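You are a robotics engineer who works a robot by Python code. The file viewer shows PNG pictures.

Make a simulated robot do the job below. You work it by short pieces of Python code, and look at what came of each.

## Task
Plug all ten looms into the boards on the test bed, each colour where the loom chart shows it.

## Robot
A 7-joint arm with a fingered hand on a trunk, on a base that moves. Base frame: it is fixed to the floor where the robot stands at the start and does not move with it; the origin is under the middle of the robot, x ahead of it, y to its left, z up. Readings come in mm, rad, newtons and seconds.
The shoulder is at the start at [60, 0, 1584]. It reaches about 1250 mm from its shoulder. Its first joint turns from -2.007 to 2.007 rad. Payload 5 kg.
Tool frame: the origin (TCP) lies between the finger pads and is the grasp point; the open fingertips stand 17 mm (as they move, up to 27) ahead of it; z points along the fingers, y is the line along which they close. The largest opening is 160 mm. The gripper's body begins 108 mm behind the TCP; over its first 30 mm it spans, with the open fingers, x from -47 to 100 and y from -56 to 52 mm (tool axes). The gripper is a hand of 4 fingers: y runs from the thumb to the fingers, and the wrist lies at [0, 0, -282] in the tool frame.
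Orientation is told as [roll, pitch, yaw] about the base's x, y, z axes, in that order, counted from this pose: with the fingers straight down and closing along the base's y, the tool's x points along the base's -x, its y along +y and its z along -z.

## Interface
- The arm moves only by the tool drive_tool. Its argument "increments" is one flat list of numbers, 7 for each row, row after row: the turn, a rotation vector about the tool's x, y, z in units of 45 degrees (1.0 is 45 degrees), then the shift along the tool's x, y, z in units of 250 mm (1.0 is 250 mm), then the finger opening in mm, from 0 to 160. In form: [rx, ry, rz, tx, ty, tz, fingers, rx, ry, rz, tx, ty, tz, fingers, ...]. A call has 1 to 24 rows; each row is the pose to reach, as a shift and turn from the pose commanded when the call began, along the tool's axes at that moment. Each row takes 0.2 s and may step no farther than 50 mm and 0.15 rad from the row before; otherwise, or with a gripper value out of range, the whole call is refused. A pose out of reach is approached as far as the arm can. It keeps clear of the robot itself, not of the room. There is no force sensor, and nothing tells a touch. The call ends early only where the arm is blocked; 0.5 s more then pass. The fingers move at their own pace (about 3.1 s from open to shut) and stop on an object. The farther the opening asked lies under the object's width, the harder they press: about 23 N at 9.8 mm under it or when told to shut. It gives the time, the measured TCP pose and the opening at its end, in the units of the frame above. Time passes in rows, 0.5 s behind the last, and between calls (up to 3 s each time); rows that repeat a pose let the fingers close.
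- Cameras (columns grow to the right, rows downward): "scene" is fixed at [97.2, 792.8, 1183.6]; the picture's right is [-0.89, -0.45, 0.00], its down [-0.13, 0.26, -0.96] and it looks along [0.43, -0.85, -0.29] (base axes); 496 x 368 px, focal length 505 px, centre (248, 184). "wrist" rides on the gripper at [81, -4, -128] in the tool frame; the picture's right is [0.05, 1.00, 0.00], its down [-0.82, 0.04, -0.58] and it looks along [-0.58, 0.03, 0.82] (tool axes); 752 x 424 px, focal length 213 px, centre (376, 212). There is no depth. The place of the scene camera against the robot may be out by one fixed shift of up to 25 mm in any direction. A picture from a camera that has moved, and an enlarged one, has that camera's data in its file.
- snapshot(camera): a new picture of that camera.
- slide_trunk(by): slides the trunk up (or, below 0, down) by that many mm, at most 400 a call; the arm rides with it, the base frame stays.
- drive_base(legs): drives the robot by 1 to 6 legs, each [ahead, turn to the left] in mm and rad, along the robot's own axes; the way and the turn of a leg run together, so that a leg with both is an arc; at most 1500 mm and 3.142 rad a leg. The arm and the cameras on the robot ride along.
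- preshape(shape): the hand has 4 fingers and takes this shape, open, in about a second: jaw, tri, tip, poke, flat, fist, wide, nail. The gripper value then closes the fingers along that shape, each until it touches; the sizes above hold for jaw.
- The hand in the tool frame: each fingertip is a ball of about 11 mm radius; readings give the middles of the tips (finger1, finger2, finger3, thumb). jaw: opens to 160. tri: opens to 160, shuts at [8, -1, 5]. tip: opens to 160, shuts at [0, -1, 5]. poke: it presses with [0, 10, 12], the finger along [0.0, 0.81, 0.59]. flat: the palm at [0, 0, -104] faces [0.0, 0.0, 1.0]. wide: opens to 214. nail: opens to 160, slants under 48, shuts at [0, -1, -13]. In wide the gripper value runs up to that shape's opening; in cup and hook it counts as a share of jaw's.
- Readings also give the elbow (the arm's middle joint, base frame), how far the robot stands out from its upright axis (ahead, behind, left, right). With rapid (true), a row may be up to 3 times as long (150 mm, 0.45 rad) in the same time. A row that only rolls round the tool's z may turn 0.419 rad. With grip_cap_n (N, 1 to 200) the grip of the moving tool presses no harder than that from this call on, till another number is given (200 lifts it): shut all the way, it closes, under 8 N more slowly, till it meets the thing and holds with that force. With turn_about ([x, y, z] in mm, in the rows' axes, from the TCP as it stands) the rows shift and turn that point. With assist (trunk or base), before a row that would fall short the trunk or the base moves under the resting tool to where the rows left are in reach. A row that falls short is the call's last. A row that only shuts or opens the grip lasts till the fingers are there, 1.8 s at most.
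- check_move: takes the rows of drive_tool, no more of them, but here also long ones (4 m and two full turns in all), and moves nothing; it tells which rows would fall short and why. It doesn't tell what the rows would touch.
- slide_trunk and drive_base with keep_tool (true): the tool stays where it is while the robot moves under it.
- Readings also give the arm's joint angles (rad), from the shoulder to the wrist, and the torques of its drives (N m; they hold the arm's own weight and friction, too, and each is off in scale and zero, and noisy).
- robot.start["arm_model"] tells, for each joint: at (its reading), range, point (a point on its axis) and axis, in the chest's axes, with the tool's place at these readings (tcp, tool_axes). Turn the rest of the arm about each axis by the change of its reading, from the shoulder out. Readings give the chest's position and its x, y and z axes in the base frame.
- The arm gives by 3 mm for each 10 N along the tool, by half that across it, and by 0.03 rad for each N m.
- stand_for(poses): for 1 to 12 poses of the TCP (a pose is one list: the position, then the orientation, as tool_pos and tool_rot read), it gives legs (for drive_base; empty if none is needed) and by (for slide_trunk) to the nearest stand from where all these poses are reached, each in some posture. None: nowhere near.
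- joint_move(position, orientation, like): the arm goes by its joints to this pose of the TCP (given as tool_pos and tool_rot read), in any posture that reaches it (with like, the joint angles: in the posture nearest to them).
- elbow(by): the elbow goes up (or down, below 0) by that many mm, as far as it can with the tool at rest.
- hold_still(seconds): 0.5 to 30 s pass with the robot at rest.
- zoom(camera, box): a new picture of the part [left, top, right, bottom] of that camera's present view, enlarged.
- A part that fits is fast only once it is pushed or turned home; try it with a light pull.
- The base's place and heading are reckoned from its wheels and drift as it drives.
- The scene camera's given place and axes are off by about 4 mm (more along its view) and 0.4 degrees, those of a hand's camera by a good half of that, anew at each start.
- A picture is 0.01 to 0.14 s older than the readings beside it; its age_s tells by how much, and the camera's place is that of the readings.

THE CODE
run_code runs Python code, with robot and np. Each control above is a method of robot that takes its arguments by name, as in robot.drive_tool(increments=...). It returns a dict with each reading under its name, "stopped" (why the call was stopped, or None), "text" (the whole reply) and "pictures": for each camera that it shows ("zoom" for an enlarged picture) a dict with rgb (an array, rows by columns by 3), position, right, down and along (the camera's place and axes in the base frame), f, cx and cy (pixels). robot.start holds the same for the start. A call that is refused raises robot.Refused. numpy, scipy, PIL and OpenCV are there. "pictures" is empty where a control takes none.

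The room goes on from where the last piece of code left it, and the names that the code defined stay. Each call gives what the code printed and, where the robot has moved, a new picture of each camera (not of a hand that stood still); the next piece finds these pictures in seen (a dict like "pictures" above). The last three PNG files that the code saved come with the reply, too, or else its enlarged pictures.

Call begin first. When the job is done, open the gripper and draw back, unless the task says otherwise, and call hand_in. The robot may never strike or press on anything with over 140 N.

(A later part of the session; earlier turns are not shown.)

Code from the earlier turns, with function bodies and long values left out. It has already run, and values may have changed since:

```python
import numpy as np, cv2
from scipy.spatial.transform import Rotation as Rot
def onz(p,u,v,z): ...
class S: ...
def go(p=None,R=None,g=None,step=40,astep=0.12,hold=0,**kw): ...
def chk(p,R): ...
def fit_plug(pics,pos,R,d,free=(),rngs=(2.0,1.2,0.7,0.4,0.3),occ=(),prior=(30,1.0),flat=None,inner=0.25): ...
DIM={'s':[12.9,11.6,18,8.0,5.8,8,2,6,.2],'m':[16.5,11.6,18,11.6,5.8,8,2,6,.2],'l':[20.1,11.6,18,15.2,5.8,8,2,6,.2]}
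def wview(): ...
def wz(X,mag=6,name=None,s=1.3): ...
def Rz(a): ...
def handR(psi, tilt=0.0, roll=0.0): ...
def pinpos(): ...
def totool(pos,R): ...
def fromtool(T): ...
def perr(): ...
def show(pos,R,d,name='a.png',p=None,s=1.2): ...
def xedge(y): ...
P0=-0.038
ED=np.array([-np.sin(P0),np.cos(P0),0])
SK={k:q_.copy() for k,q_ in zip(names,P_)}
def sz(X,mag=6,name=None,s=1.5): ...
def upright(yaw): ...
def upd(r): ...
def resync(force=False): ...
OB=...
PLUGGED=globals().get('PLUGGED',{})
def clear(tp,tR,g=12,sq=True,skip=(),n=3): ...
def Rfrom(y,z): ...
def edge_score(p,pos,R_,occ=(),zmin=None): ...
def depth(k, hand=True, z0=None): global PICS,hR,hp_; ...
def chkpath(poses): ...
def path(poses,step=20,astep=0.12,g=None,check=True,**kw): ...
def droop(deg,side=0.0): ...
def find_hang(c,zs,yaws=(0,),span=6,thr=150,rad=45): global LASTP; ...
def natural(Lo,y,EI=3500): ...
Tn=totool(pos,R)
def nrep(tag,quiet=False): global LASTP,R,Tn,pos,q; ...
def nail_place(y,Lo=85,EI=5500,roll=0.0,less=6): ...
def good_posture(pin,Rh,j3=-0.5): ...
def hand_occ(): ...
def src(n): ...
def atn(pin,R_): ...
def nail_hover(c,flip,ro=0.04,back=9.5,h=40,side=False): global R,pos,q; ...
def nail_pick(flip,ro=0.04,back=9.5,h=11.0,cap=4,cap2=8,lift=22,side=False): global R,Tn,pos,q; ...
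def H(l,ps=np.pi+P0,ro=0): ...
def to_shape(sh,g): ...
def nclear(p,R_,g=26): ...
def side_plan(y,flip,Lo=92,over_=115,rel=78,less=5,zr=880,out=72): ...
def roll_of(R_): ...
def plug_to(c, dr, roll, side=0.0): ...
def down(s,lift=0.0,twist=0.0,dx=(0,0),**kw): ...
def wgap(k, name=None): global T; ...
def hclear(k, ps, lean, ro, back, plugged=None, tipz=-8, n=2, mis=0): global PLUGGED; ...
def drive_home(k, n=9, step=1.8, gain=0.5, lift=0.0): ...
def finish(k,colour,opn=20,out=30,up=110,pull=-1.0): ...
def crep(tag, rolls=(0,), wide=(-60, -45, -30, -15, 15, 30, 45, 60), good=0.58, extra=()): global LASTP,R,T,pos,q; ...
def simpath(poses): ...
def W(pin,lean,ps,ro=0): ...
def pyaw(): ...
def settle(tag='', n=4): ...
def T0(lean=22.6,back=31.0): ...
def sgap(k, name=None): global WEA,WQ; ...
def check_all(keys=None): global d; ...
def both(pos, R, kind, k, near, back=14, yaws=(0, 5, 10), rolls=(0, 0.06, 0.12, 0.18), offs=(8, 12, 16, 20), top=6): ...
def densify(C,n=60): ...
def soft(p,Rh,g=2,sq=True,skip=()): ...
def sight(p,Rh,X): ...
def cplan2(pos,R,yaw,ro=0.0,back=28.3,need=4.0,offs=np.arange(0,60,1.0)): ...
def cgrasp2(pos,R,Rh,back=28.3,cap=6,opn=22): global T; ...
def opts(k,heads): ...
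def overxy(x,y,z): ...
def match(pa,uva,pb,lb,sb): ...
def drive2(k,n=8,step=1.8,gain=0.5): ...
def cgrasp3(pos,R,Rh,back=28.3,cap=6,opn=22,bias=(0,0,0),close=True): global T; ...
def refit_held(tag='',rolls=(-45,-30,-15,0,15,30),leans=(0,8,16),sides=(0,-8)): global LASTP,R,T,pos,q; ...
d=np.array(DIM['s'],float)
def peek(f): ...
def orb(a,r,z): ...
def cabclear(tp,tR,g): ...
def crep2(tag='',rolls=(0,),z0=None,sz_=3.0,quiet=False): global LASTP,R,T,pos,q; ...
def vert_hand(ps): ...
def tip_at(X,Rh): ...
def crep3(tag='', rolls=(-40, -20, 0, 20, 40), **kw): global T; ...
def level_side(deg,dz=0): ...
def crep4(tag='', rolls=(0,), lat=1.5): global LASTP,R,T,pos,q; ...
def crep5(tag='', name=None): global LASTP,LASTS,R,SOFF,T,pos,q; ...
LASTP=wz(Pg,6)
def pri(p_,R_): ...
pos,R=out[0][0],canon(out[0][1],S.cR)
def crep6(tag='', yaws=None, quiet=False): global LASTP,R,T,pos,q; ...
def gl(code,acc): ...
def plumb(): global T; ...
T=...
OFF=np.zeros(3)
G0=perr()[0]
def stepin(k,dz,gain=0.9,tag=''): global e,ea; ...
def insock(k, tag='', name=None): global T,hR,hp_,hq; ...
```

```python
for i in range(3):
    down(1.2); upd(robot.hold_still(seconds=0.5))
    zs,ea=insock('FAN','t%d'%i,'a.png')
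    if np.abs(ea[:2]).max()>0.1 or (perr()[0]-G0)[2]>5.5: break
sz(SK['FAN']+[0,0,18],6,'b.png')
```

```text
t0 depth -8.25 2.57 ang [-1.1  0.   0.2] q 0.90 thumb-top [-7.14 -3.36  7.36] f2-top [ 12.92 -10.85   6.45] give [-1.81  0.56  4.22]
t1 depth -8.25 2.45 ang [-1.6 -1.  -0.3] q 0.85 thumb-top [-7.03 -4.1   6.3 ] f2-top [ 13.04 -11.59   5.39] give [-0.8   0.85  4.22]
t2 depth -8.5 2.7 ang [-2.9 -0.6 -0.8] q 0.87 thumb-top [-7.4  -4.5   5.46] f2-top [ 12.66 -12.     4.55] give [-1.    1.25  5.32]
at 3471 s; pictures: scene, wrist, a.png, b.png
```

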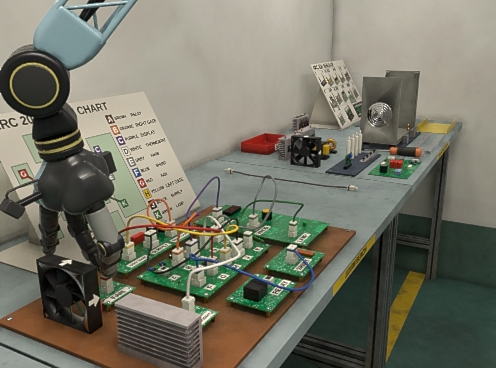

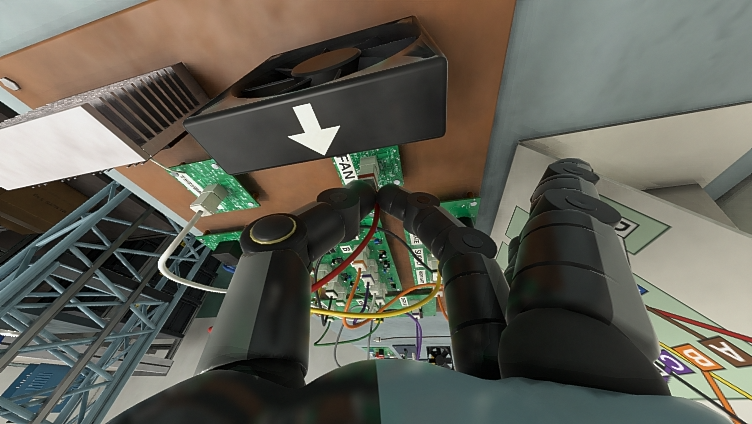

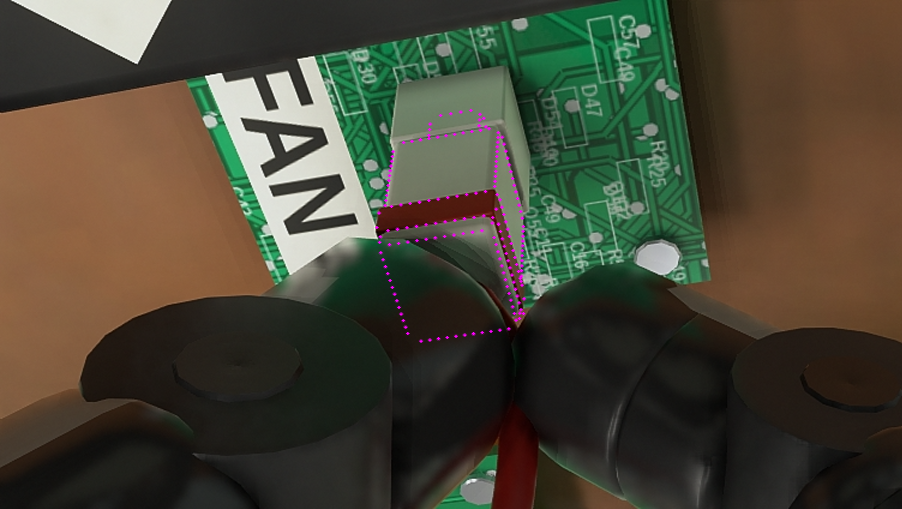

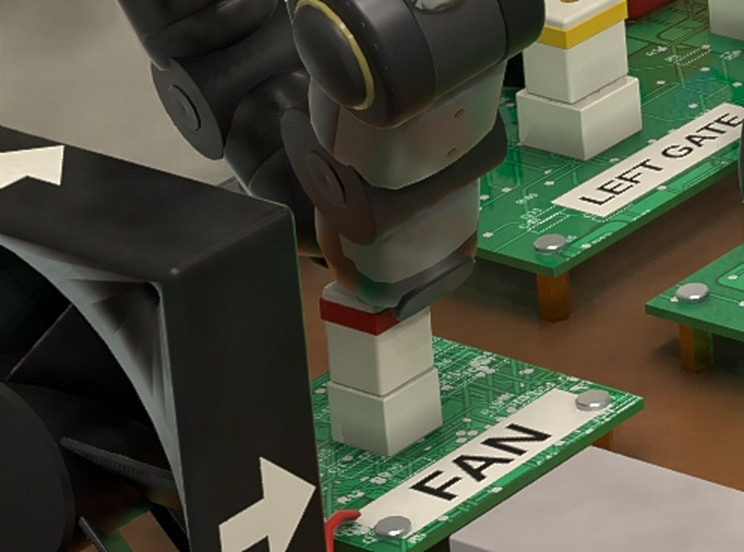

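```python
down(-5.5); down(-3.0,dx=(-2.0,5.0)); upd(robot.hold_still(seconds=0.5))
zs,ea=insock('FAN','eased')
down(-1.2); upd(robot.hold_still(seconds=0.5))
zs,ea=insock('FAN','pull','a.png')
print('stub',pinpos()-(hp_+OFF-18*hR[:,2]))
sz(SK['FAN']+[0,0,18],6,'b.png')
```

```text
eased depth -8.5 2.39 ang [ 0.7 -1.3  0.9] q 0.79 thumb-top [-7.36  2.56 13.01] f2-top [12.71 -4.94 12.09] give [0.14 0.29 0.81]
pull depth -8.5 2.21 ang [ 2.5 -3.5  0.6] q 0.71 thumb-top [-7.46  4.02 14.36] f2-top [12.61 -3.48 13.45] give [-0.36  1.4   0.61]
stub [ 4.62  0.42 15.73]
at 3476 s; pictures: scene, wrist, a.png, b.png
```

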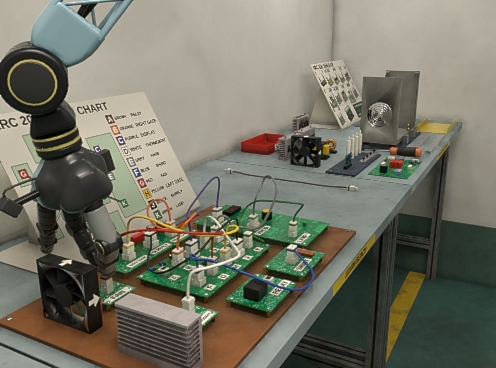

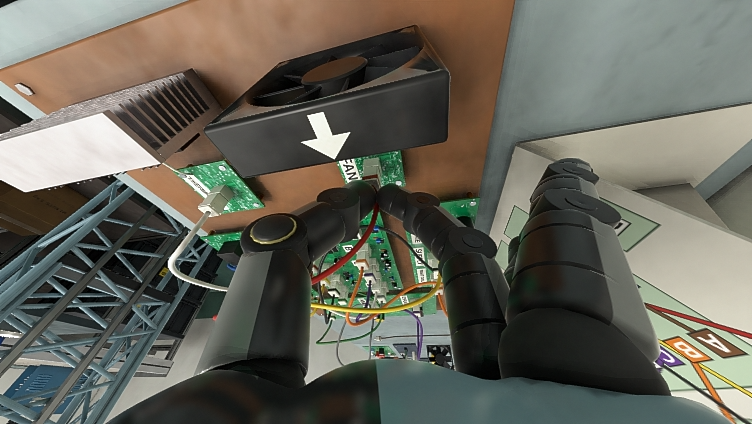

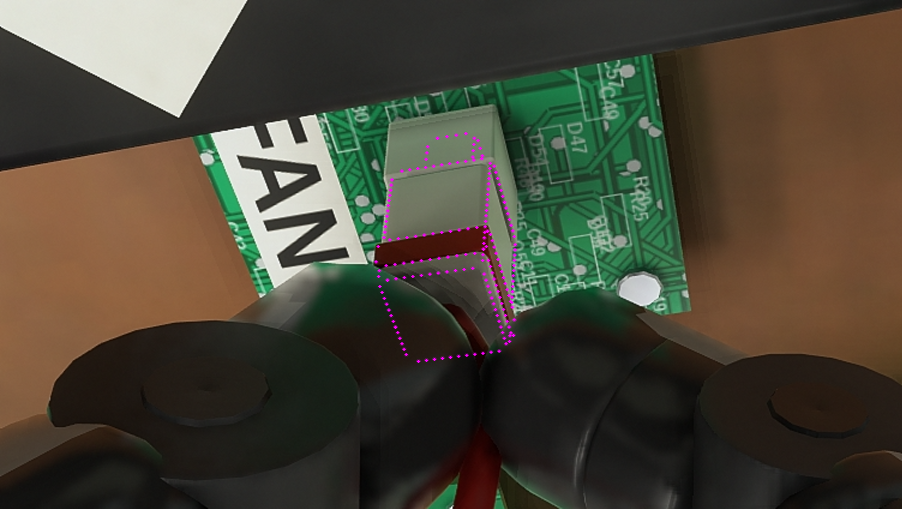

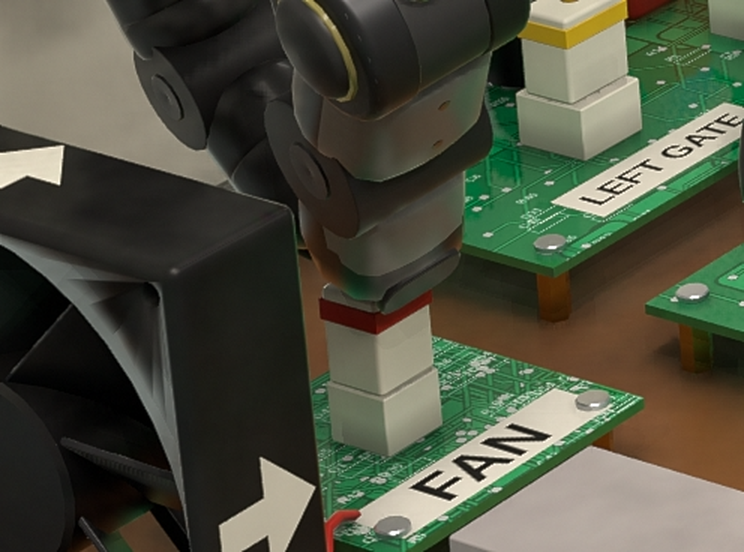

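```python
go(g=14,hold=5,contact=True,quiet=True); PLUGGED['FAN']='red'
resync()
go(S.cp+[0,0,15.],S.cR,step=5,quiet=True)
sz(SK['FAN']+[-30,-30,40],2.5,'b.png')
```

```text
at 3479 s; pictures: scene, wrist, b.png
```

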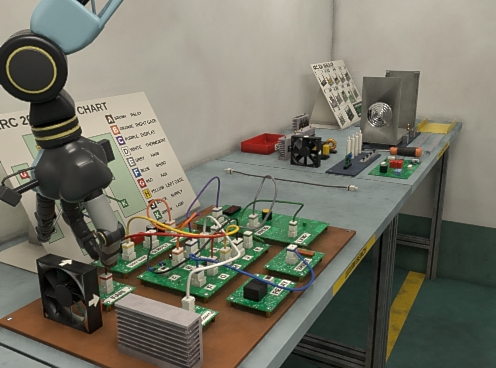

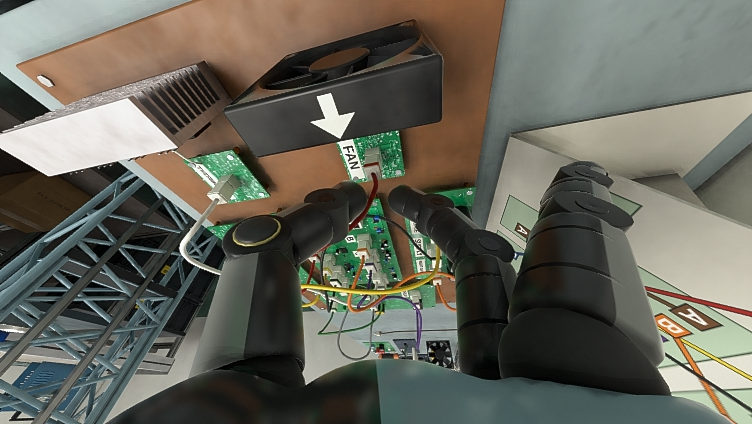

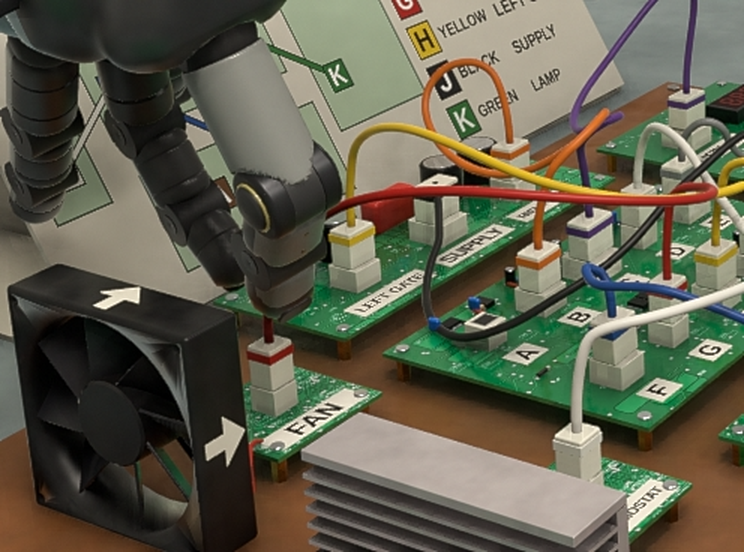

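```python
hx=np.array([np.cos(np.radians(50)),np.sin(np.radians(50)),0])
tp=S.cp+hx*16+[0,0,14]; print(clear(tp,S.cR,g=14,sq=False))
go(tp,S.cR,step=5,quiet=True)
go(S.cp+hx*6+[0,0,22],S.cR,step=6,quiet=True)
sz(SK['FAN']+[-30,-30,40],2.5,'b.png')
```

```text
[(20.2, 'th', 'fan'), (24.3, 'idle+30', 'chart'), (34.6, 'thnail', 'FANplug')]
at 3482 s; pictures: scene, wrist, b.png
```

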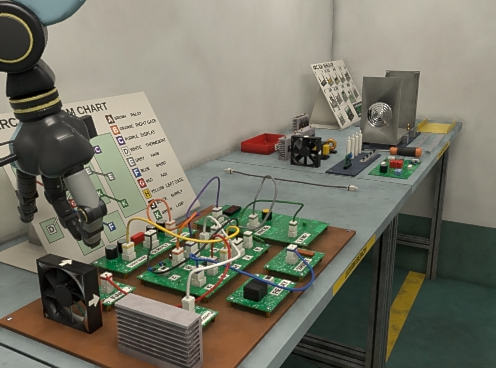

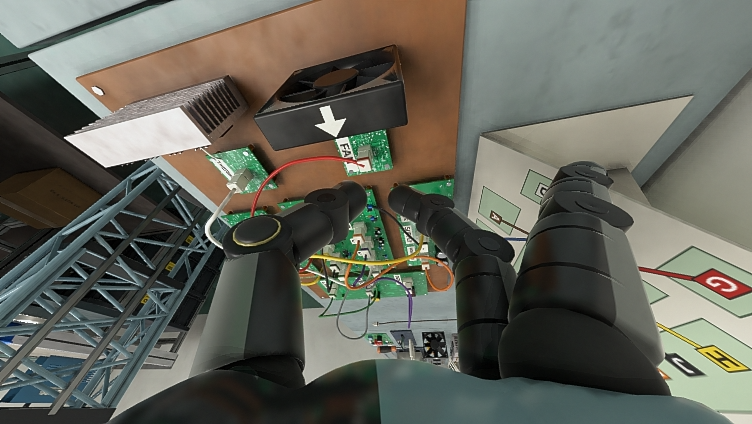

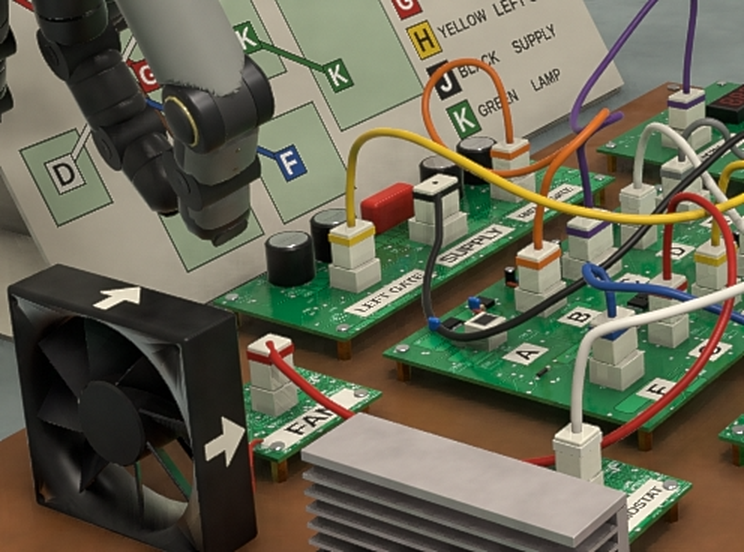

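```python
go(S.cp+[-15,0,60],S.cR,step=12,quiet=True)
path([W([560,270,1000],8,90)],step=16,astep=0.08)
check_all()
pA=wz(SK['A']+[0,0,25],2.6,'a.png',s=1.3)
pB=sz(SK['A']+[0,0,25],2.6,'b.png',s=1.5)
```

```text
{'SHUNT': (-8.75, 1.89), 'F': (-8.75, 1.46), 'KNOB': (-8.5, 2.22), 'LAMP': (-8.0, 1.82), 'C': (-8.75, 1.81), 'DISPLAY': (-7.75, 1.62), 'B': (-8.75, 2.11), 'RGATE': (-8.75, 1.49), 'THERMO': (-8.75, 1.94), 'D': (-8.0, 1.21), 'H': (-8.75, 1.6), 'K': (-8.5, 1.91), 'LGATE': (-8.75, 2.14), 'J': (-8.75, 2.02), 'SUPPLY': (-8.75, 2.33), 'G': (-8.5, 1.44), 'E': (-8.5, 1.48), 'FAN': (-8.75, 2.01)}
at 3485 s; pictures: scene, wrist, a.png, b.png
```

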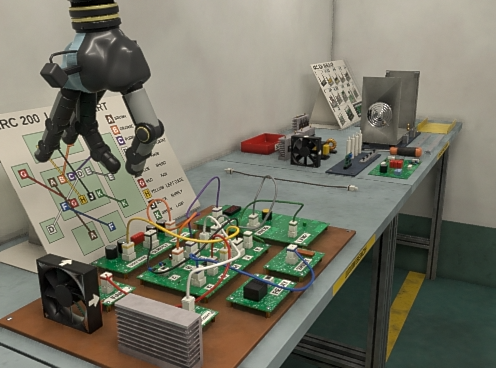

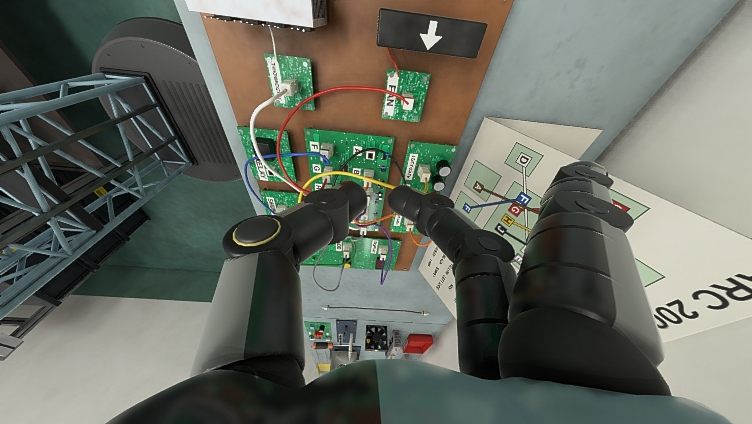

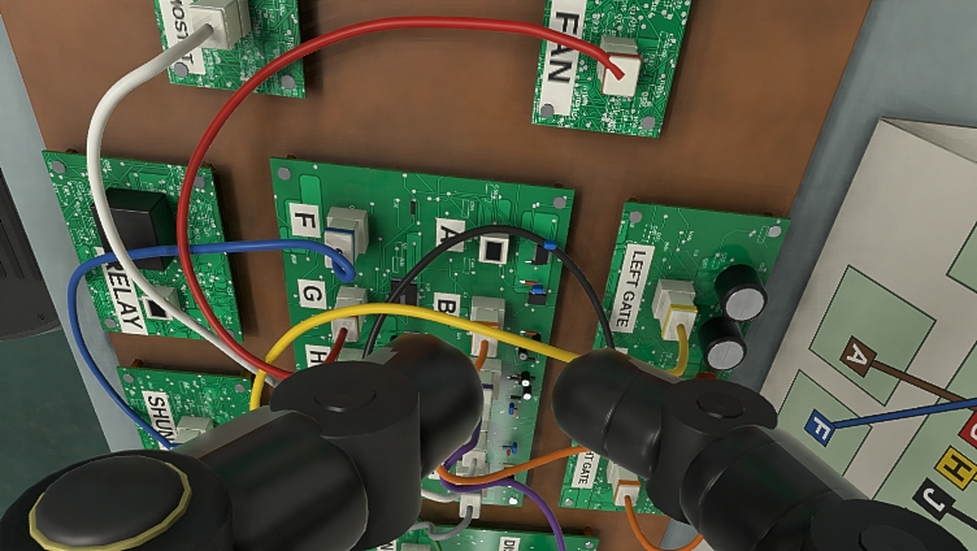

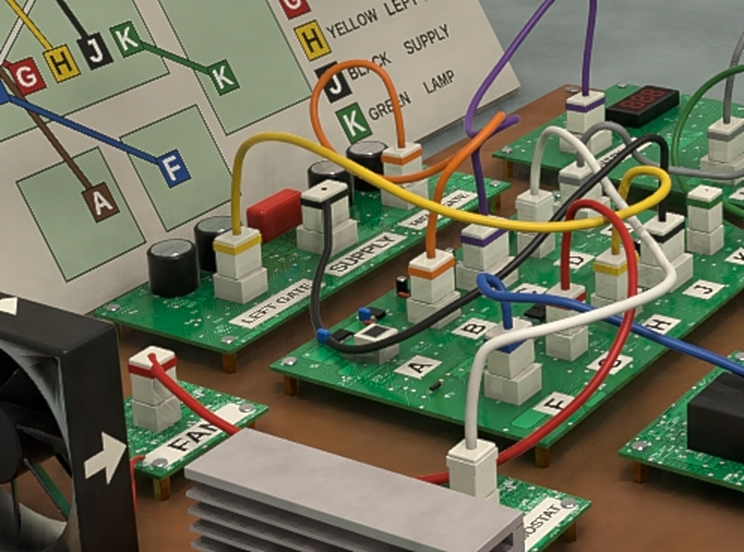

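```python
for back in (14,29):
    for ps_ in (270,300,315,330,345,0,15,30):
        print(back,ps_,[hclear('RELAY',ps_,le,0.0,back)[0] for le in (0,10,20,30)])
for n in ('nail_hover','nail_pick','nail_place','to_shape','nfit','good_posture','natural','both','grasp','rep'): print(src(n))
```

```text
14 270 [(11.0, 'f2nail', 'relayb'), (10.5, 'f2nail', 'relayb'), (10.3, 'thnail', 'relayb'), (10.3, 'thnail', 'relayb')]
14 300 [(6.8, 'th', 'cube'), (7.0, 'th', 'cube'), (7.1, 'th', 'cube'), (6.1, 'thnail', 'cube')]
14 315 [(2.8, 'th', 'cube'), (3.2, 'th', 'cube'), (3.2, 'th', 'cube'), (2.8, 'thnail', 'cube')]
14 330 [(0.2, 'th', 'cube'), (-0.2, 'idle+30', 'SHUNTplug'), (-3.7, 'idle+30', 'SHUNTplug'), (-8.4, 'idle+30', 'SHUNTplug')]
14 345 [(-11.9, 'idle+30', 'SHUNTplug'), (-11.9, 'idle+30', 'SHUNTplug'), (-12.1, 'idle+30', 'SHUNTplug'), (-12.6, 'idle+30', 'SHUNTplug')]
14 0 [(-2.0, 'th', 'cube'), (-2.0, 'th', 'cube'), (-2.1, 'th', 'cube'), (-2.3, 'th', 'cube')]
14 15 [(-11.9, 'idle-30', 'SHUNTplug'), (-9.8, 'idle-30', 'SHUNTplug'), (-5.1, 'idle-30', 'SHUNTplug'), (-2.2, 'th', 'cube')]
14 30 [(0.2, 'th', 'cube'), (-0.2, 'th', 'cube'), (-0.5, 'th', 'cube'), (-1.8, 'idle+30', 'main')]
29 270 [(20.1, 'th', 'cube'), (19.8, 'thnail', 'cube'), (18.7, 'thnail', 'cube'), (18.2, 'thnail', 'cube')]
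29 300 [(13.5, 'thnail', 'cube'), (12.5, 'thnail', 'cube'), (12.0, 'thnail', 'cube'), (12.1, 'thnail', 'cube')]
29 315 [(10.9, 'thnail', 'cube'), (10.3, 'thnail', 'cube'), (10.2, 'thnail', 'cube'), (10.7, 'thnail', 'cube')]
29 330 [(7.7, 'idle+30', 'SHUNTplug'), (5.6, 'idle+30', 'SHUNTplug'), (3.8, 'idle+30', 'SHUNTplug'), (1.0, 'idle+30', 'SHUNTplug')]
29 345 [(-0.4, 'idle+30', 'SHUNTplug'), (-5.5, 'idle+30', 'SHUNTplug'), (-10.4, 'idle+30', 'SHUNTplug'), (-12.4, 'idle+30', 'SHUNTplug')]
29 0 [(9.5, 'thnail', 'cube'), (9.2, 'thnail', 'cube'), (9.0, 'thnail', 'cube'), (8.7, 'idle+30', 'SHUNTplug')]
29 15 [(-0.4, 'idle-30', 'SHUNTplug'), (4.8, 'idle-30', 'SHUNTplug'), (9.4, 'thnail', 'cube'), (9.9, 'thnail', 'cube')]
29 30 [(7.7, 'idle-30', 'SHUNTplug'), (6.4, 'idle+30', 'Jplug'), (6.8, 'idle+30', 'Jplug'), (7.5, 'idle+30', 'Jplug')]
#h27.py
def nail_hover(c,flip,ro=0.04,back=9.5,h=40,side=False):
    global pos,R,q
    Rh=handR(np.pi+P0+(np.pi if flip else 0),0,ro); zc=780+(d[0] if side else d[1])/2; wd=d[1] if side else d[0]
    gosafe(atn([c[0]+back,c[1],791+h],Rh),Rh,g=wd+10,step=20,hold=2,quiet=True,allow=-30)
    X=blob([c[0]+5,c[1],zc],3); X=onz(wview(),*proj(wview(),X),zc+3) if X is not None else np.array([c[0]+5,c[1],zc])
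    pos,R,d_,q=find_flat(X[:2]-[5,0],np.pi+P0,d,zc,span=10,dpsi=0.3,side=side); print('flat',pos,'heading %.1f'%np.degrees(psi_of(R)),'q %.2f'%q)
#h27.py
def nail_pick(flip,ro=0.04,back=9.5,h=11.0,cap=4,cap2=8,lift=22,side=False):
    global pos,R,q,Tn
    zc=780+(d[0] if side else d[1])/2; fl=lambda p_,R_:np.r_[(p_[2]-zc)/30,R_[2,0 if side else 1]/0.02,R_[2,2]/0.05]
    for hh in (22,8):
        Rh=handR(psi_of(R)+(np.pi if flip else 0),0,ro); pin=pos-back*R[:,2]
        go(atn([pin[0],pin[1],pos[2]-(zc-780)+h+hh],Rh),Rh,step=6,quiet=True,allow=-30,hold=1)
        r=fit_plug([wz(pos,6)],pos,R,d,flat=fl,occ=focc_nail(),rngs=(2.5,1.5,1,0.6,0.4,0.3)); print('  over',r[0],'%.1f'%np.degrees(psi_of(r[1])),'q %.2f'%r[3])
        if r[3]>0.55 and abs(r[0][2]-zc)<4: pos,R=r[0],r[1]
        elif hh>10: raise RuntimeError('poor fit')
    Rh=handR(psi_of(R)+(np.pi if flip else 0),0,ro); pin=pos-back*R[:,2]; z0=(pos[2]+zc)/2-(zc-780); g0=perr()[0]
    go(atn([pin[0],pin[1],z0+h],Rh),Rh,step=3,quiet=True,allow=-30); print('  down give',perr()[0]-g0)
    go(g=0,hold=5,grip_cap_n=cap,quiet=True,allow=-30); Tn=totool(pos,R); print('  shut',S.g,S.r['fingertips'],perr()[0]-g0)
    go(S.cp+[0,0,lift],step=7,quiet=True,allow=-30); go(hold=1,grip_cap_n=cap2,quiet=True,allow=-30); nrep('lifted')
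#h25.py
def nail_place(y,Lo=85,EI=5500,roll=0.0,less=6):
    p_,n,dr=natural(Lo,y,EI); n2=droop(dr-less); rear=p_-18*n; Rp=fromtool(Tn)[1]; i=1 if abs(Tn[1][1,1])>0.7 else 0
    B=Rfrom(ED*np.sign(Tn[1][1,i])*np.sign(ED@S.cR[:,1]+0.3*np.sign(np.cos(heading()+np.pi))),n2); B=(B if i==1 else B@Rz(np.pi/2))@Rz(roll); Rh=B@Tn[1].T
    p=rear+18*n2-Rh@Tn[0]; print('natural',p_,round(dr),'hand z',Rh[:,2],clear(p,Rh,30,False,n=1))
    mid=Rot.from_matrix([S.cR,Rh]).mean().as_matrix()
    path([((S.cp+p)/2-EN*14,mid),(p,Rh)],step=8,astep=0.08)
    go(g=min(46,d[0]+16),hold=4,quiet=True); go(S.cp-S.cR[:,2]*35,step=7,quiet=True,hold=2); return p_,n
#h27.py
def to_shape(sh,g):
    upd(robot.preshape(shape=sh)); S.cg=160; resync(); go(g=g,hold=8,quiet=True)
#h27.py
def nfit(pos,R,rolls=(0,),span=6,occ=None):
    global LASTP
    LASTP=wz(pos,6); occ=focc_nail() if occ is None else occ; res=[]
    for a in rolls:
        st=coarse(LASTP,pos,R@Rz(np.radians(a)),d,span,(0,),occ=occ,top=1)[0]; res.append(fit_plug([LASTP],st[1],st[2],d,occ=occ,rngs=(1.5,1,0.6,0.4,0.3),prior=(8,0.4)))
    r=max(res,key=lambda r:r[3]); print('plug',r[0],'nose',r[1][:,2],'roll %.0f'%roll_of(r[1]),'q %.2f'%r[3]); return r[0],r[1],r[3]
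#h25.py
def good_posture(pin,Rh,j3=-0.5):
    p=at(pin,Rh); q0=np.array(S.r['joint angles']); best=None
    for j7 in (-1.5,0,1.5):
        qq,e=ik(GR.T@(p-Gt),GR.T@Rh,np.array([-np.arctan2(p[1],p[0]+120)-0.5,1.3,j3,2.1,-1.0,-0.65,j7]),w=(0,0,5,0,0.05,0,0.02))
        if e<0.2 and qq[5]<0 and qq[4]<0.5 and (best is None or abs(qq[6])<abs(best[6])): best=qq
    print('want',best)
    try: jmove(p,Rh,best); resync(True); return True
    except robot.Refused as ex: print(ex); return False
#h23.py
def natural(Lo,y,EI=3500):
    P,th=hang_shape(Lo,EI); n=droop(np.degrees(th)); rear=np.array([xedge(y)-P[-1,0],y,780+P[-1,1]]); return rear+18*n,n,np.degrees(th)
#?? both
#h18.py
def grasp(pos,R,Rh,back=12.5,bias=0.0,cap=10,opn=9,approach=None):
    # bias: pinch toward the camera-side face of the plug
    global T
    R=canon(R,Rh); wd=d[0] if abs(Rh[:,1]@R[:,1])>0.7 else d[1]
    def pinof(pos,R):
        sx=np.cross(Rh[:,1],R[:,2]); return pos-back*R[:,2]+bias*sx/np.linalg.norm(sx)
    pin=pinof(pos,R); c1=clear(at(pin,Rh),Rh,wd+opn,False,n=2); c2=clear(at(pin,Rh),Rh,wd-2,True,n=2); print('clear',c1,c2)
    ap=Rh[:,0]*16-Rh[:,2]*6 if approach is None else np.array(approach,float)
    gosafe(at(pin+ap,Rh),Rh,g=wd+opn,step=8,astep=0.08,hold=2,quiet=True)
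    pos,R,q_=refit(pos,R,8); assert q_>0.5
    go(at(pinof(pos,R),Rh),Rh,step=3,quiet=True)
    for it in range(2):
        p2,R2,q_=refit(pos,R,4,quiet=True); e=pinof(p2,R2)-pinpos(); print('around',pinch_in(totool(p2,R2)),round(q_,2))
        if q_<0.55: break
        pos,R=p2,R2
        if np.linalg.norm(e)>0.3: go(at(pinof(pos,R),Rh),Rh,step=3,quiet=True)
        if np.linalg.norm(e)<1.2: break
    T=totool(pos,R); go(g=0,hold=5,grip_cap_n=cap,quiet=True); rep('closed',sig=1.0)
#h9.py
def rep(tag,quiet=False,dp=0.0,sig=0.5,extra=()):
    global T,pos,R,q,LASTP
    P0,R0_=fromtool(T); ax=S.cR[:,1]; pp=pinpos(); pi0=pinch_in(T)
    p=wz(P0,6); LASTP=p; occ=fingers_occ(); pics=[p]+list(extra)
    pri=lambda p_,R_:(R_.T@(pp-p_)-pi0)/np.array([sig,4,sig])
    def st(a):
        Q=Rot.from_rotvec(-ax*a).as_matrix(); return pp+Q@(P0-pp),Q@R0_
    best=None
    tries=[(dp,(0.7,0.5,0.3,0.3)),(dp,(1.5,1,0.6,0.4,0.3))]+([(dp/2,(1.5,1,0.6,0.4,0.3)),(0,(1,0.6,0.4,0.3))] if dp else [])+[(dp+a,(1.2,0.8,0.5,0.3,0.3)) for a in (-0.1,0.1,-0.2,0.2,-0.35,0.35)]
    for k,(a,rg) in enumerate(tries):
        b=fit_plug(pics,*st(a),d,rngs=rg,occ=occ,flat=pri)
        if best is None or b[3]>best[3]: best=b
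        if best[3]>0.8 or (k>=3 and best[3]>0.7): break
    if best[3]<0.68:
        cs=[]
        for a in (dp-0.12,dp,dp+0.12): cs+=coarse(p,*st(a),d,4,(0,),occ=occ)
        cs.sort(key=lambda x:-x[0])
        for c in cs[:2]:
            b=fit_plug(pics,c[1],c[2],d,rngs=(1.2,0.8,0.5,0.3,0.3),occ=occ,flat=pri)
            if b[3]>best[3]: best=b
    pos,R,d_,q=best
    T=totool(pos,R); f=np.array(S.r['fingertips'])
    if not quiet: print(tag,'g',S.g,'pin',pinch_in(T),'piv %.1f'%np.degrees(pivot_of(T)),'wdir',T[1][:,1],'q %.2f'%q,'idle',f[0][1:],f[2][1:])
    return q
at 3485 s; pictures: none, as the robot has not moved
```

```python
k='RELAY'; d=np.array(DIM['s'],float)
path([W([500,220,1060],8,130),W([440,100,1080],6,178)],step=25,astep=0.1)
print(good_posture([420,-400,1000],H(5)))
print(pinpos(),S.r['joint angles'])
to_shape('nail',d[0]+10)
```

```text
want [ 0.28  0.92 -0.5   1.82 -2.25 -0.57  0.23]
joint move None [-1.29 -0.5   0.53] [0.23, 0.932, -0.531, 1.822, -2.213, -0.593, 0.206]
resync [-1.29 -0.5   0.53] [3.03 1.21 0.04]
True
[ 419.07 -400.42  999.92] [0.23, 0.932, -0.531, 1.822, -2.213, -0.593, 0.206]
at 3498 s; pictures: scene, wrist
```

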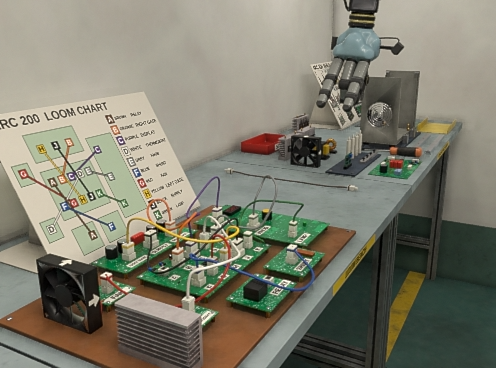

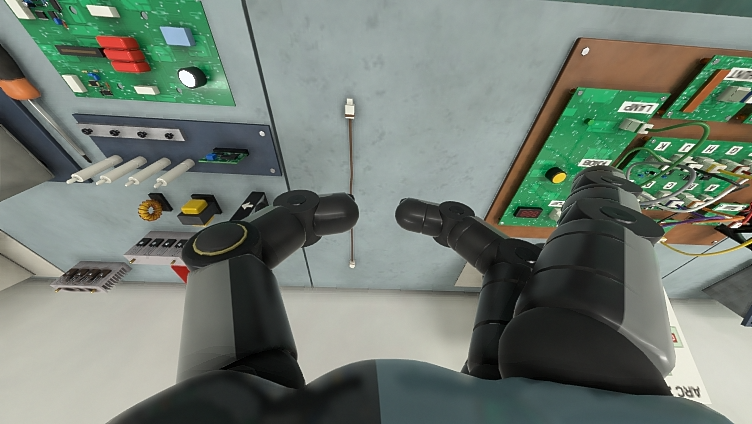

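```python
c=onz(wview(),350,109,787); print(c)
nail_hover([414,-437],False,0.04)
show(pos,R,d,'a.png',p=wz(pos,6))
```

```text
[ 413.43 -439.12  787.  ]
flat [ 407.55 -439.27  784.68] heading 177.9 q 0.92
at 3501 s; pictures: scene, wrist, a.png
```

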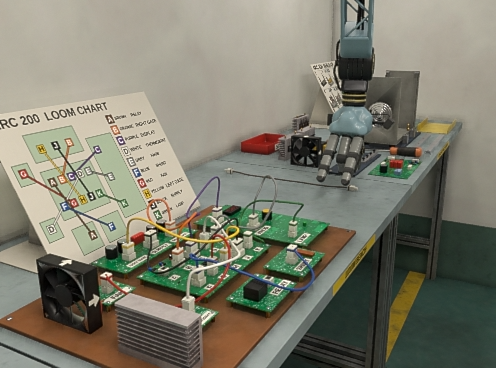

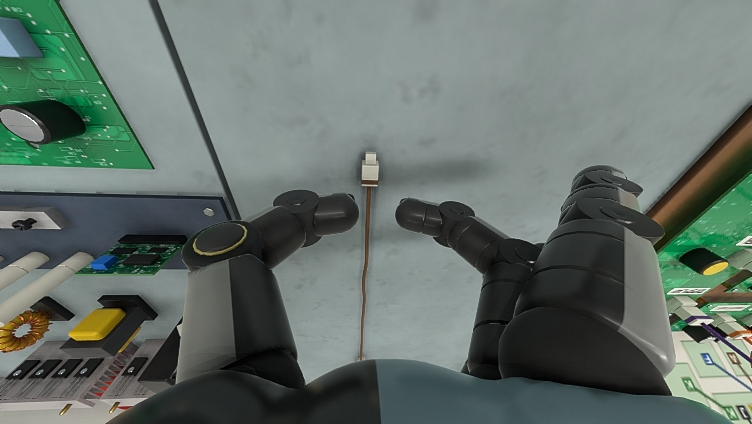

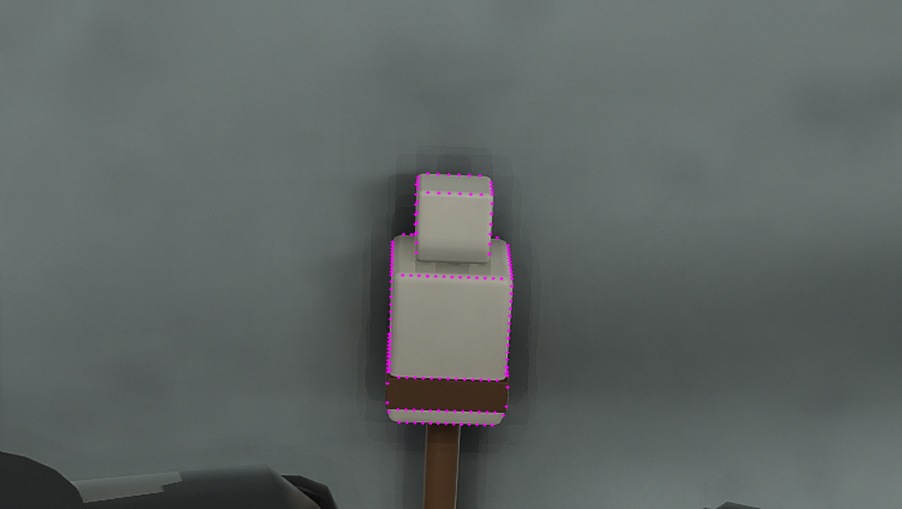

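```python
nail_pick(False,0.05,h=12)
show(pos,R,d,'a.png',p=LASTP)
for n in ('side_plan','side_pose','twist_held','plug_to','nail_free','spin_to'): print(src(n))
```

```text
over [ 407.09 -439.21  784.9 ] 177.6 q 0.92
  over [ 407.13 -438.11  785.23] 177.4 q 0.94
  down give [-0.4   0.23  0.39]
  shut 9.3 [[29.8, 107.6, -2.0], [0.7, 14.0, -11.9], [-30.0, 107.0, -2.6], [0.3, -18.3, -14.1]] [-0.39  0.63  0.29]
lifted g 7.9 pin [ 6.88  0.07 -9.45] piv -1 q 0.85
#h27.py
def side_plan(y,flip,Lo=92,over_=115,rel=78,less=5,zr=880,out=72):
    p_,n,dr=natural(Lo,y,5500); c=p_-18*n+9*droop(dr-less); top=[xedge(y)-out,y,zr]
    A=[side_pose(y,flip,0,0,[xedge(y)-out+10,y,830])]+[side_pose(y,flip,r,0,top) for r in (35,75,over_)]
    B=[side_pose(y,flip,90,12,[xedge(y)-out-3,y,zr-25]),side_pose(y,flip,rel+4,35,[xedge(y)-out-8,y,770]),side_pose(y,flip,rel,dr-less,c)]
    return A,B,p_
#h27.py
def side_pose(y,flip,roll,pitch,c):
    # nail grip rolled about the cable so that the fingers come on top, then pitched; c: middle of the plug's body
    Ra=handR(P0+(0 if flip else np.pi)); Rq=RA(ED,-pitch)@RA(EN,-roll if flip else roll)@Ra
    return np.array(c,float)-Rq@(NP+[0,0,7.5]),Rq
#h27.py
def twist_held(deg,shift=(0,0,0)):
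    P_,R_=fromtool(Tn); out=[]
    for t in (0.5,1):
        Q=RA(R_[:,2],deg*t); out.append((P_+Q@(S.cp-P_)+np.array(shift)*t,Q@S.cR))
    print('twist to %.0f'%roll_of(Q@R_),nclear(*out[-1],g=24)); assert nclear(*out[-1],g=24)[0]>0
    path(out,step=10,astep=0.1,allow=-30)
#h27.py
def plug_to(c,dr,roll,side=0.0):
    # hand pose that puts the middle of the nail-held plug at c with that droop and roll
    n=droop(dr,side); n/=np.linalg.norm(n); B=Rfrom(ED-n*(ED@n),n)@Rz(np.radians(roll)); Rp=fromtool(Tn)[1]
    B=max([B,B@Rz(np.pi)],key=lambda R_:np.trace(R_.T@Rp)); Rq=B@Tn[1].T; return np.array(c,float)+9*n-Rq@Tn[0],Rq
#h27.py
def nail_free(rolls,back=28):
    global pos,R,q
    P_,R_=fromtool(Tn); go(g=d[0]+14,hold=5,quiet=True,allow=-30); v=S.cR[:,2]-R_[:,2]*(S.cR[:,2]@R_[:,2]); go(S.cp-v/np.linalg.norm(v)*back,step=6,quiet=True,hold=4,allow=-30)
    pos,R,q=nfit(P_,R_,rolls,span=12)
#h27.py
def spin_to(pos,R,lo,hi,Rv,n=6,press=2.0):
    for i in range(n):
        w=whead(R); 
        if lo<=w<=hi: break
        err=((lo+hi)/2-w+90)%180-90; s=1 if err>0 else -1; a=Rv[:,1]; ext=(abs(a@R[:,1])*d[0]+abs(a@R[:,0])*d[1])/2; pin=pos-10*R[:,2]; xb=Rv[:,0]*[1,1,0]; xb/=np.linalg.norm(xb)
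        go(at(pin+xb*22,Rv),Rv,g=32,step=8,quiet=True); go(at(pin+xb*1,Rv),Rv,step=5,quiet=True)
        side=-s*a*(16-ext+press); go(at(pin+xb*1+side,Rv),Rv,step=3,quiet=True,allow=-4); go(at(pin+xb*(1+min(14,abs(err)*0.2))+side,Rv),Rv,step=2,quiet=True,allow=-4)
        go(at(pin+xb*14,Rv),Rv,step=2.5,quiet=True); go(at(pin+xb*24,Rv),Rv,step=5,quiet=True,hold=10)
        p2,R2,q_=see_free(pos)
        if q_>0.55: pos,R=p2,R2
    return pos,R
at 3509 s; pictures: scene, wrist, a.png
```

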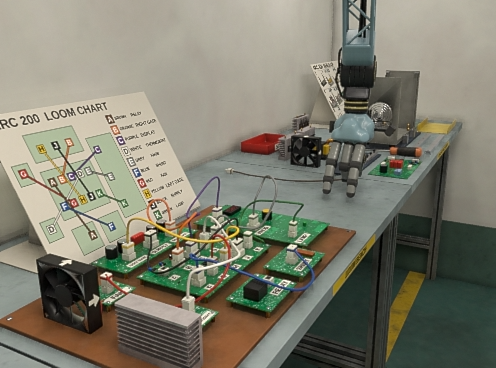

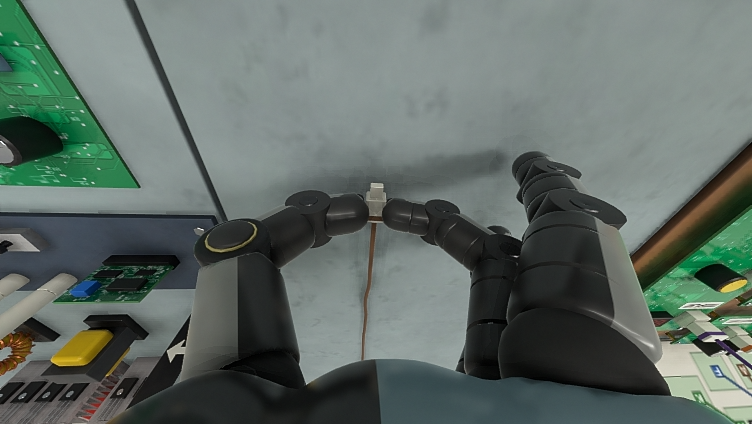

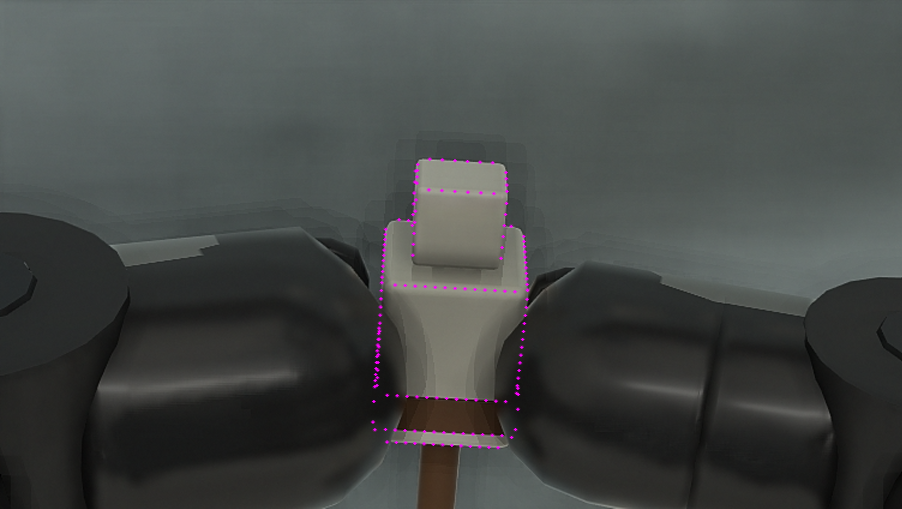

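```python
y=-432; xe=xedge(y)
A_,B_,p_=side_plan(y,False)
for P_,R_ in A_+B_: print(P_,R_[:,2],nclear(P_,R_)[:2] if hasattr(nclear(P_,R_),'__len__') else nclear(P_,R_))
first=(atn([xe-30,y,815],handR(np.pi+P0,0,0.05)),handR(np.pi+P0,0,0.05))
print(chkpath([first]+A_+B_)[:300]); simpath([first]+A_+B_)
print([ (kk,OB[kk]) for kk in OB if OB[kk][0][1]<-200])
```

```text
[ 226.46 -430.8   825.5 ] [ 0.  0. -1.] (56.6, 'idle-30')
[ 216.55 -428.44  877.  ] [ 0.02  0.57 -0.82] (91.7, 'thnail')
[ 216.59 -427.35  879.99] [ 0.04  0.97 -0.26] (66.5, 'nail')
[ 216.55 -428.43  882.99] [0.03 0.91 0.42] (13.3, 'wrist')
[ 213.34 -427.49  856.17] [ 0.04  1.   -0.  ] (42.3, 'palm')
[ 208.27 -427.37  770.46] [ 0.12  0.99 -0.11] (27.2, 'palm')
[ 228.37 -427.17  701.83] [ 0.22  0.97 -0.11] (21.3, 'nail')
would fall short: row 5, 6, 7, 8 (row 5: joint 5, 6 at its end (1 is at the shoulder); short by 2.0 mm and 0.454 rad; the last pose is in reach with the trunk moved by -200.0 mm; with assist the robot looks for a place from which the rows are in reach)
fingertips at the last pose, as now bent (base 
   [ 258. -430.  798.] [ 0.5   1.24 -0.42  1.84 -1.85 -0.46 -0.33] 
   [ 226. -431.  820.] [ 0.52  1.18 -0.42  1.94 -1.72 -0.39 -0.51] 
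   [ 217. -426.  873.] [ 0.71  1.26 -0.47  1.61 -2.26 -1.14 -0.11] 
   [ 217. -423.  879.] [ 0.9   1.64 -0.44  1.02 -2.3  -1.95  0.03] 
   [ 217. -424.  885.] [ 1.46  1.85  0.56  1.01 -2.85 -2.    0.67] SHORT 32.3
   [ 214. -422.  856.] [ 1.27  1.8   0.29  0.79 -2.85 -2.    0.21] SHORT 5.6
   [ 209. -422.  770.] [ 1.25  1.99  0.29  0.49 -2.85 -2.   -0.18] SHORT 1.3
   [ 229. -422.  701.] [ 1.24  2.16  0.39  0.26 -2.85 -2.   -0.54] SHORT 8.4
[('fixture', ((470, -730), (70, 140), 780, 790)), ('pcb', ((350, -690), (50, 95), 780, 805)), ('fan2', ((620, -600), (50, 25), 780, 875)), ('posts', ((520, -720), (25, 70), 780, 880)), ('leg2', ((352, -562), (25, 25), 0, 750)), ('foot2', ((650, -590), (330, 25), 0, 95))]
at 3509 s; pictures: scene, wrist
```

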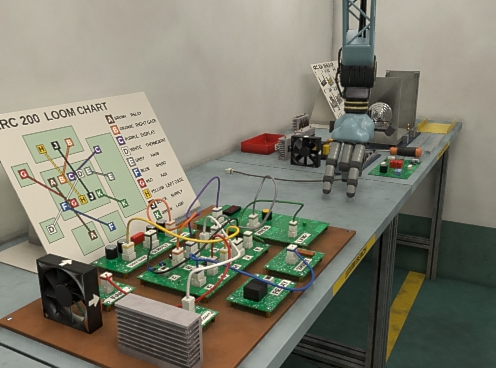

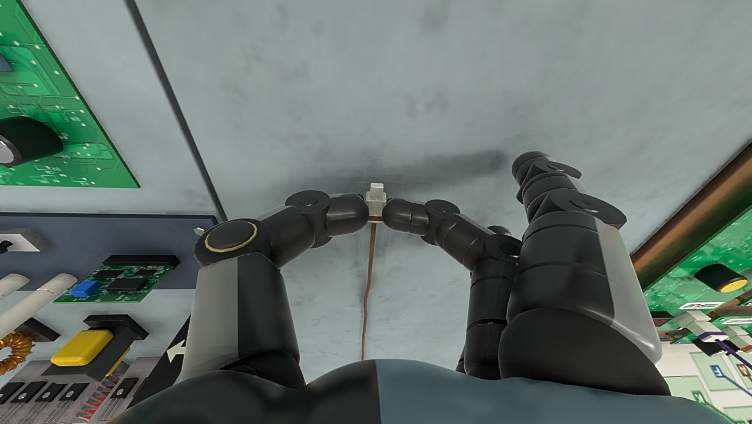

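```python
p_,n_,dr=natural(95,y,5500); print(p_,dr)
for roll in (0,40):
    Rn=Rfrom(ED-n_*(ED@n_),n_)@Rz(np.radians(-roll)); print('roll',roll,'width',Rn[:,1],roll_of(Rn))
    for yaw in (-30,-45,-60,-75,-90):
        for ro in (0,):
            try: cplan2(p_,Rn,yaw,ro,back=28.7,need=4.0)
            except Exception as ex: print(yaw,'x')
for roll in (-60,-45,-30,30,45,60):
    P_,R_=plug_to(p_-9*n_,dr-6,roll); print(roll,R_[:,2],(R_@Tn[1])[:,1],nclear(P_,R_),chk(P_,R_)[:60])
```

```text
[ 225.57 -431.72  689.47] 65.84635727433066
roll 0 width [ 0.04  1.   -0.  ] 180.0
no grasp at yaw -30
no grasp at yaw -45
no grasp at yaw -60
no grasp at yaw -75
no grasp at yaw -90
roll 40 width [-0.56  0.79  0.26] 140.0
plan: yaw -30 off 14.0 (5.3, 'idle-30', 'bench') heading 187 z [-0.18  0.05 -0.98]
plan: yaw -45 off 36.0 (4.1, 'idle-30', 'bench') heading 173 z [ 0.2  -0.06 -0.98]
no grasp at yaw -60
no grasp at yaw -75
no grasp at yaw -90
-60 [ 0.47  0.85 -0.24] [-0.73  0.53  0.44] (36.0, 'nail', 'beam') would fall short: row 1 (row 1: the arm would meet the robot
-45 [ 0.65  0.68 -0.35] [-0.58  0.73  0.36] (46.6, 'nail', 'beam') every row is in reach
fingertips at the last pose, as now be
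-30 [ 0.77  0.47 -0.43] [-0.4   0.88  0.25] (50.6, 'thnail', 'beam') every row is in reach
fingertips at the last pose, as now be
30 [ 0.73 -0.53 -0.42] [ 0.46  0.85 -0.25] (10.5, 'idle-30', 'beam') every row is in reach
fingertips at the last pose, as now be
45 [ 0.59 -0.73 -0.34] [ 0.64  0.68 -0.36] (-4.8, 'idle-30', 'beam') would fall short: row 1 (row 1: the arm would meet the robot
60 [ 0.4  -0.88 -0.24] [ 0.77  0.47 -0.44] (-4.8, 'idle-30', 'beam') would fall short: row 1 (row 1: the arm would meet the robot
at 3509 s; pictures: scene, wrist
```

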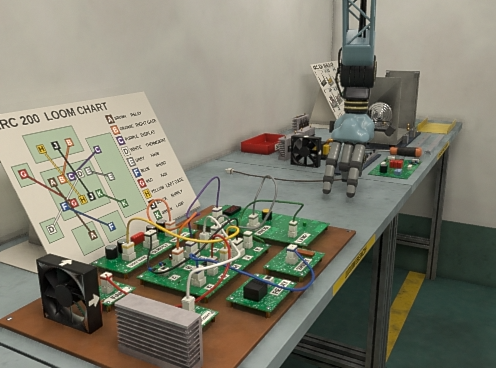

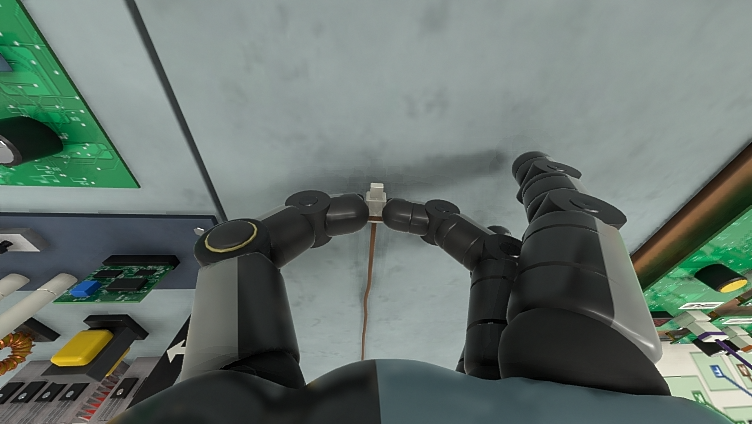

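```python
y=-420; xe=xedge(y); Rh=handR(np.pi+P0,0,0.05)
path([(atn([xe+40,-430,815],Rh),Rh),(atn([xe-62,y,815],Rh),Rh)],step=12,allow=-30)
nrep('dragged')
p_,n_=nail_place(y,Lo=95)
pos,R,q=find_hang(p_-9*n_,[n_,droop(55),droop(80)],yaws=(0,-15,15))
show(pos,R,d,'a.png',p=LASTP)
```

```text
dragged g 7.8 pin [ 7.06  0.06 -9.42] piv -1 q 0.88
natural [ 226.01 -419.72  689.47] 66 hand z [ 0.87 -0.04 -0.49] [(42.5, 'idle-30', 'bench')]
hang [ 225.05 -419.04  690.31] nose [-0.42  0.03 -0.91] droop 65 width [0.03 1.   0.03] q 0.85 from edge 64
at 3521 s; pictures: scene, wrist, a.png
```

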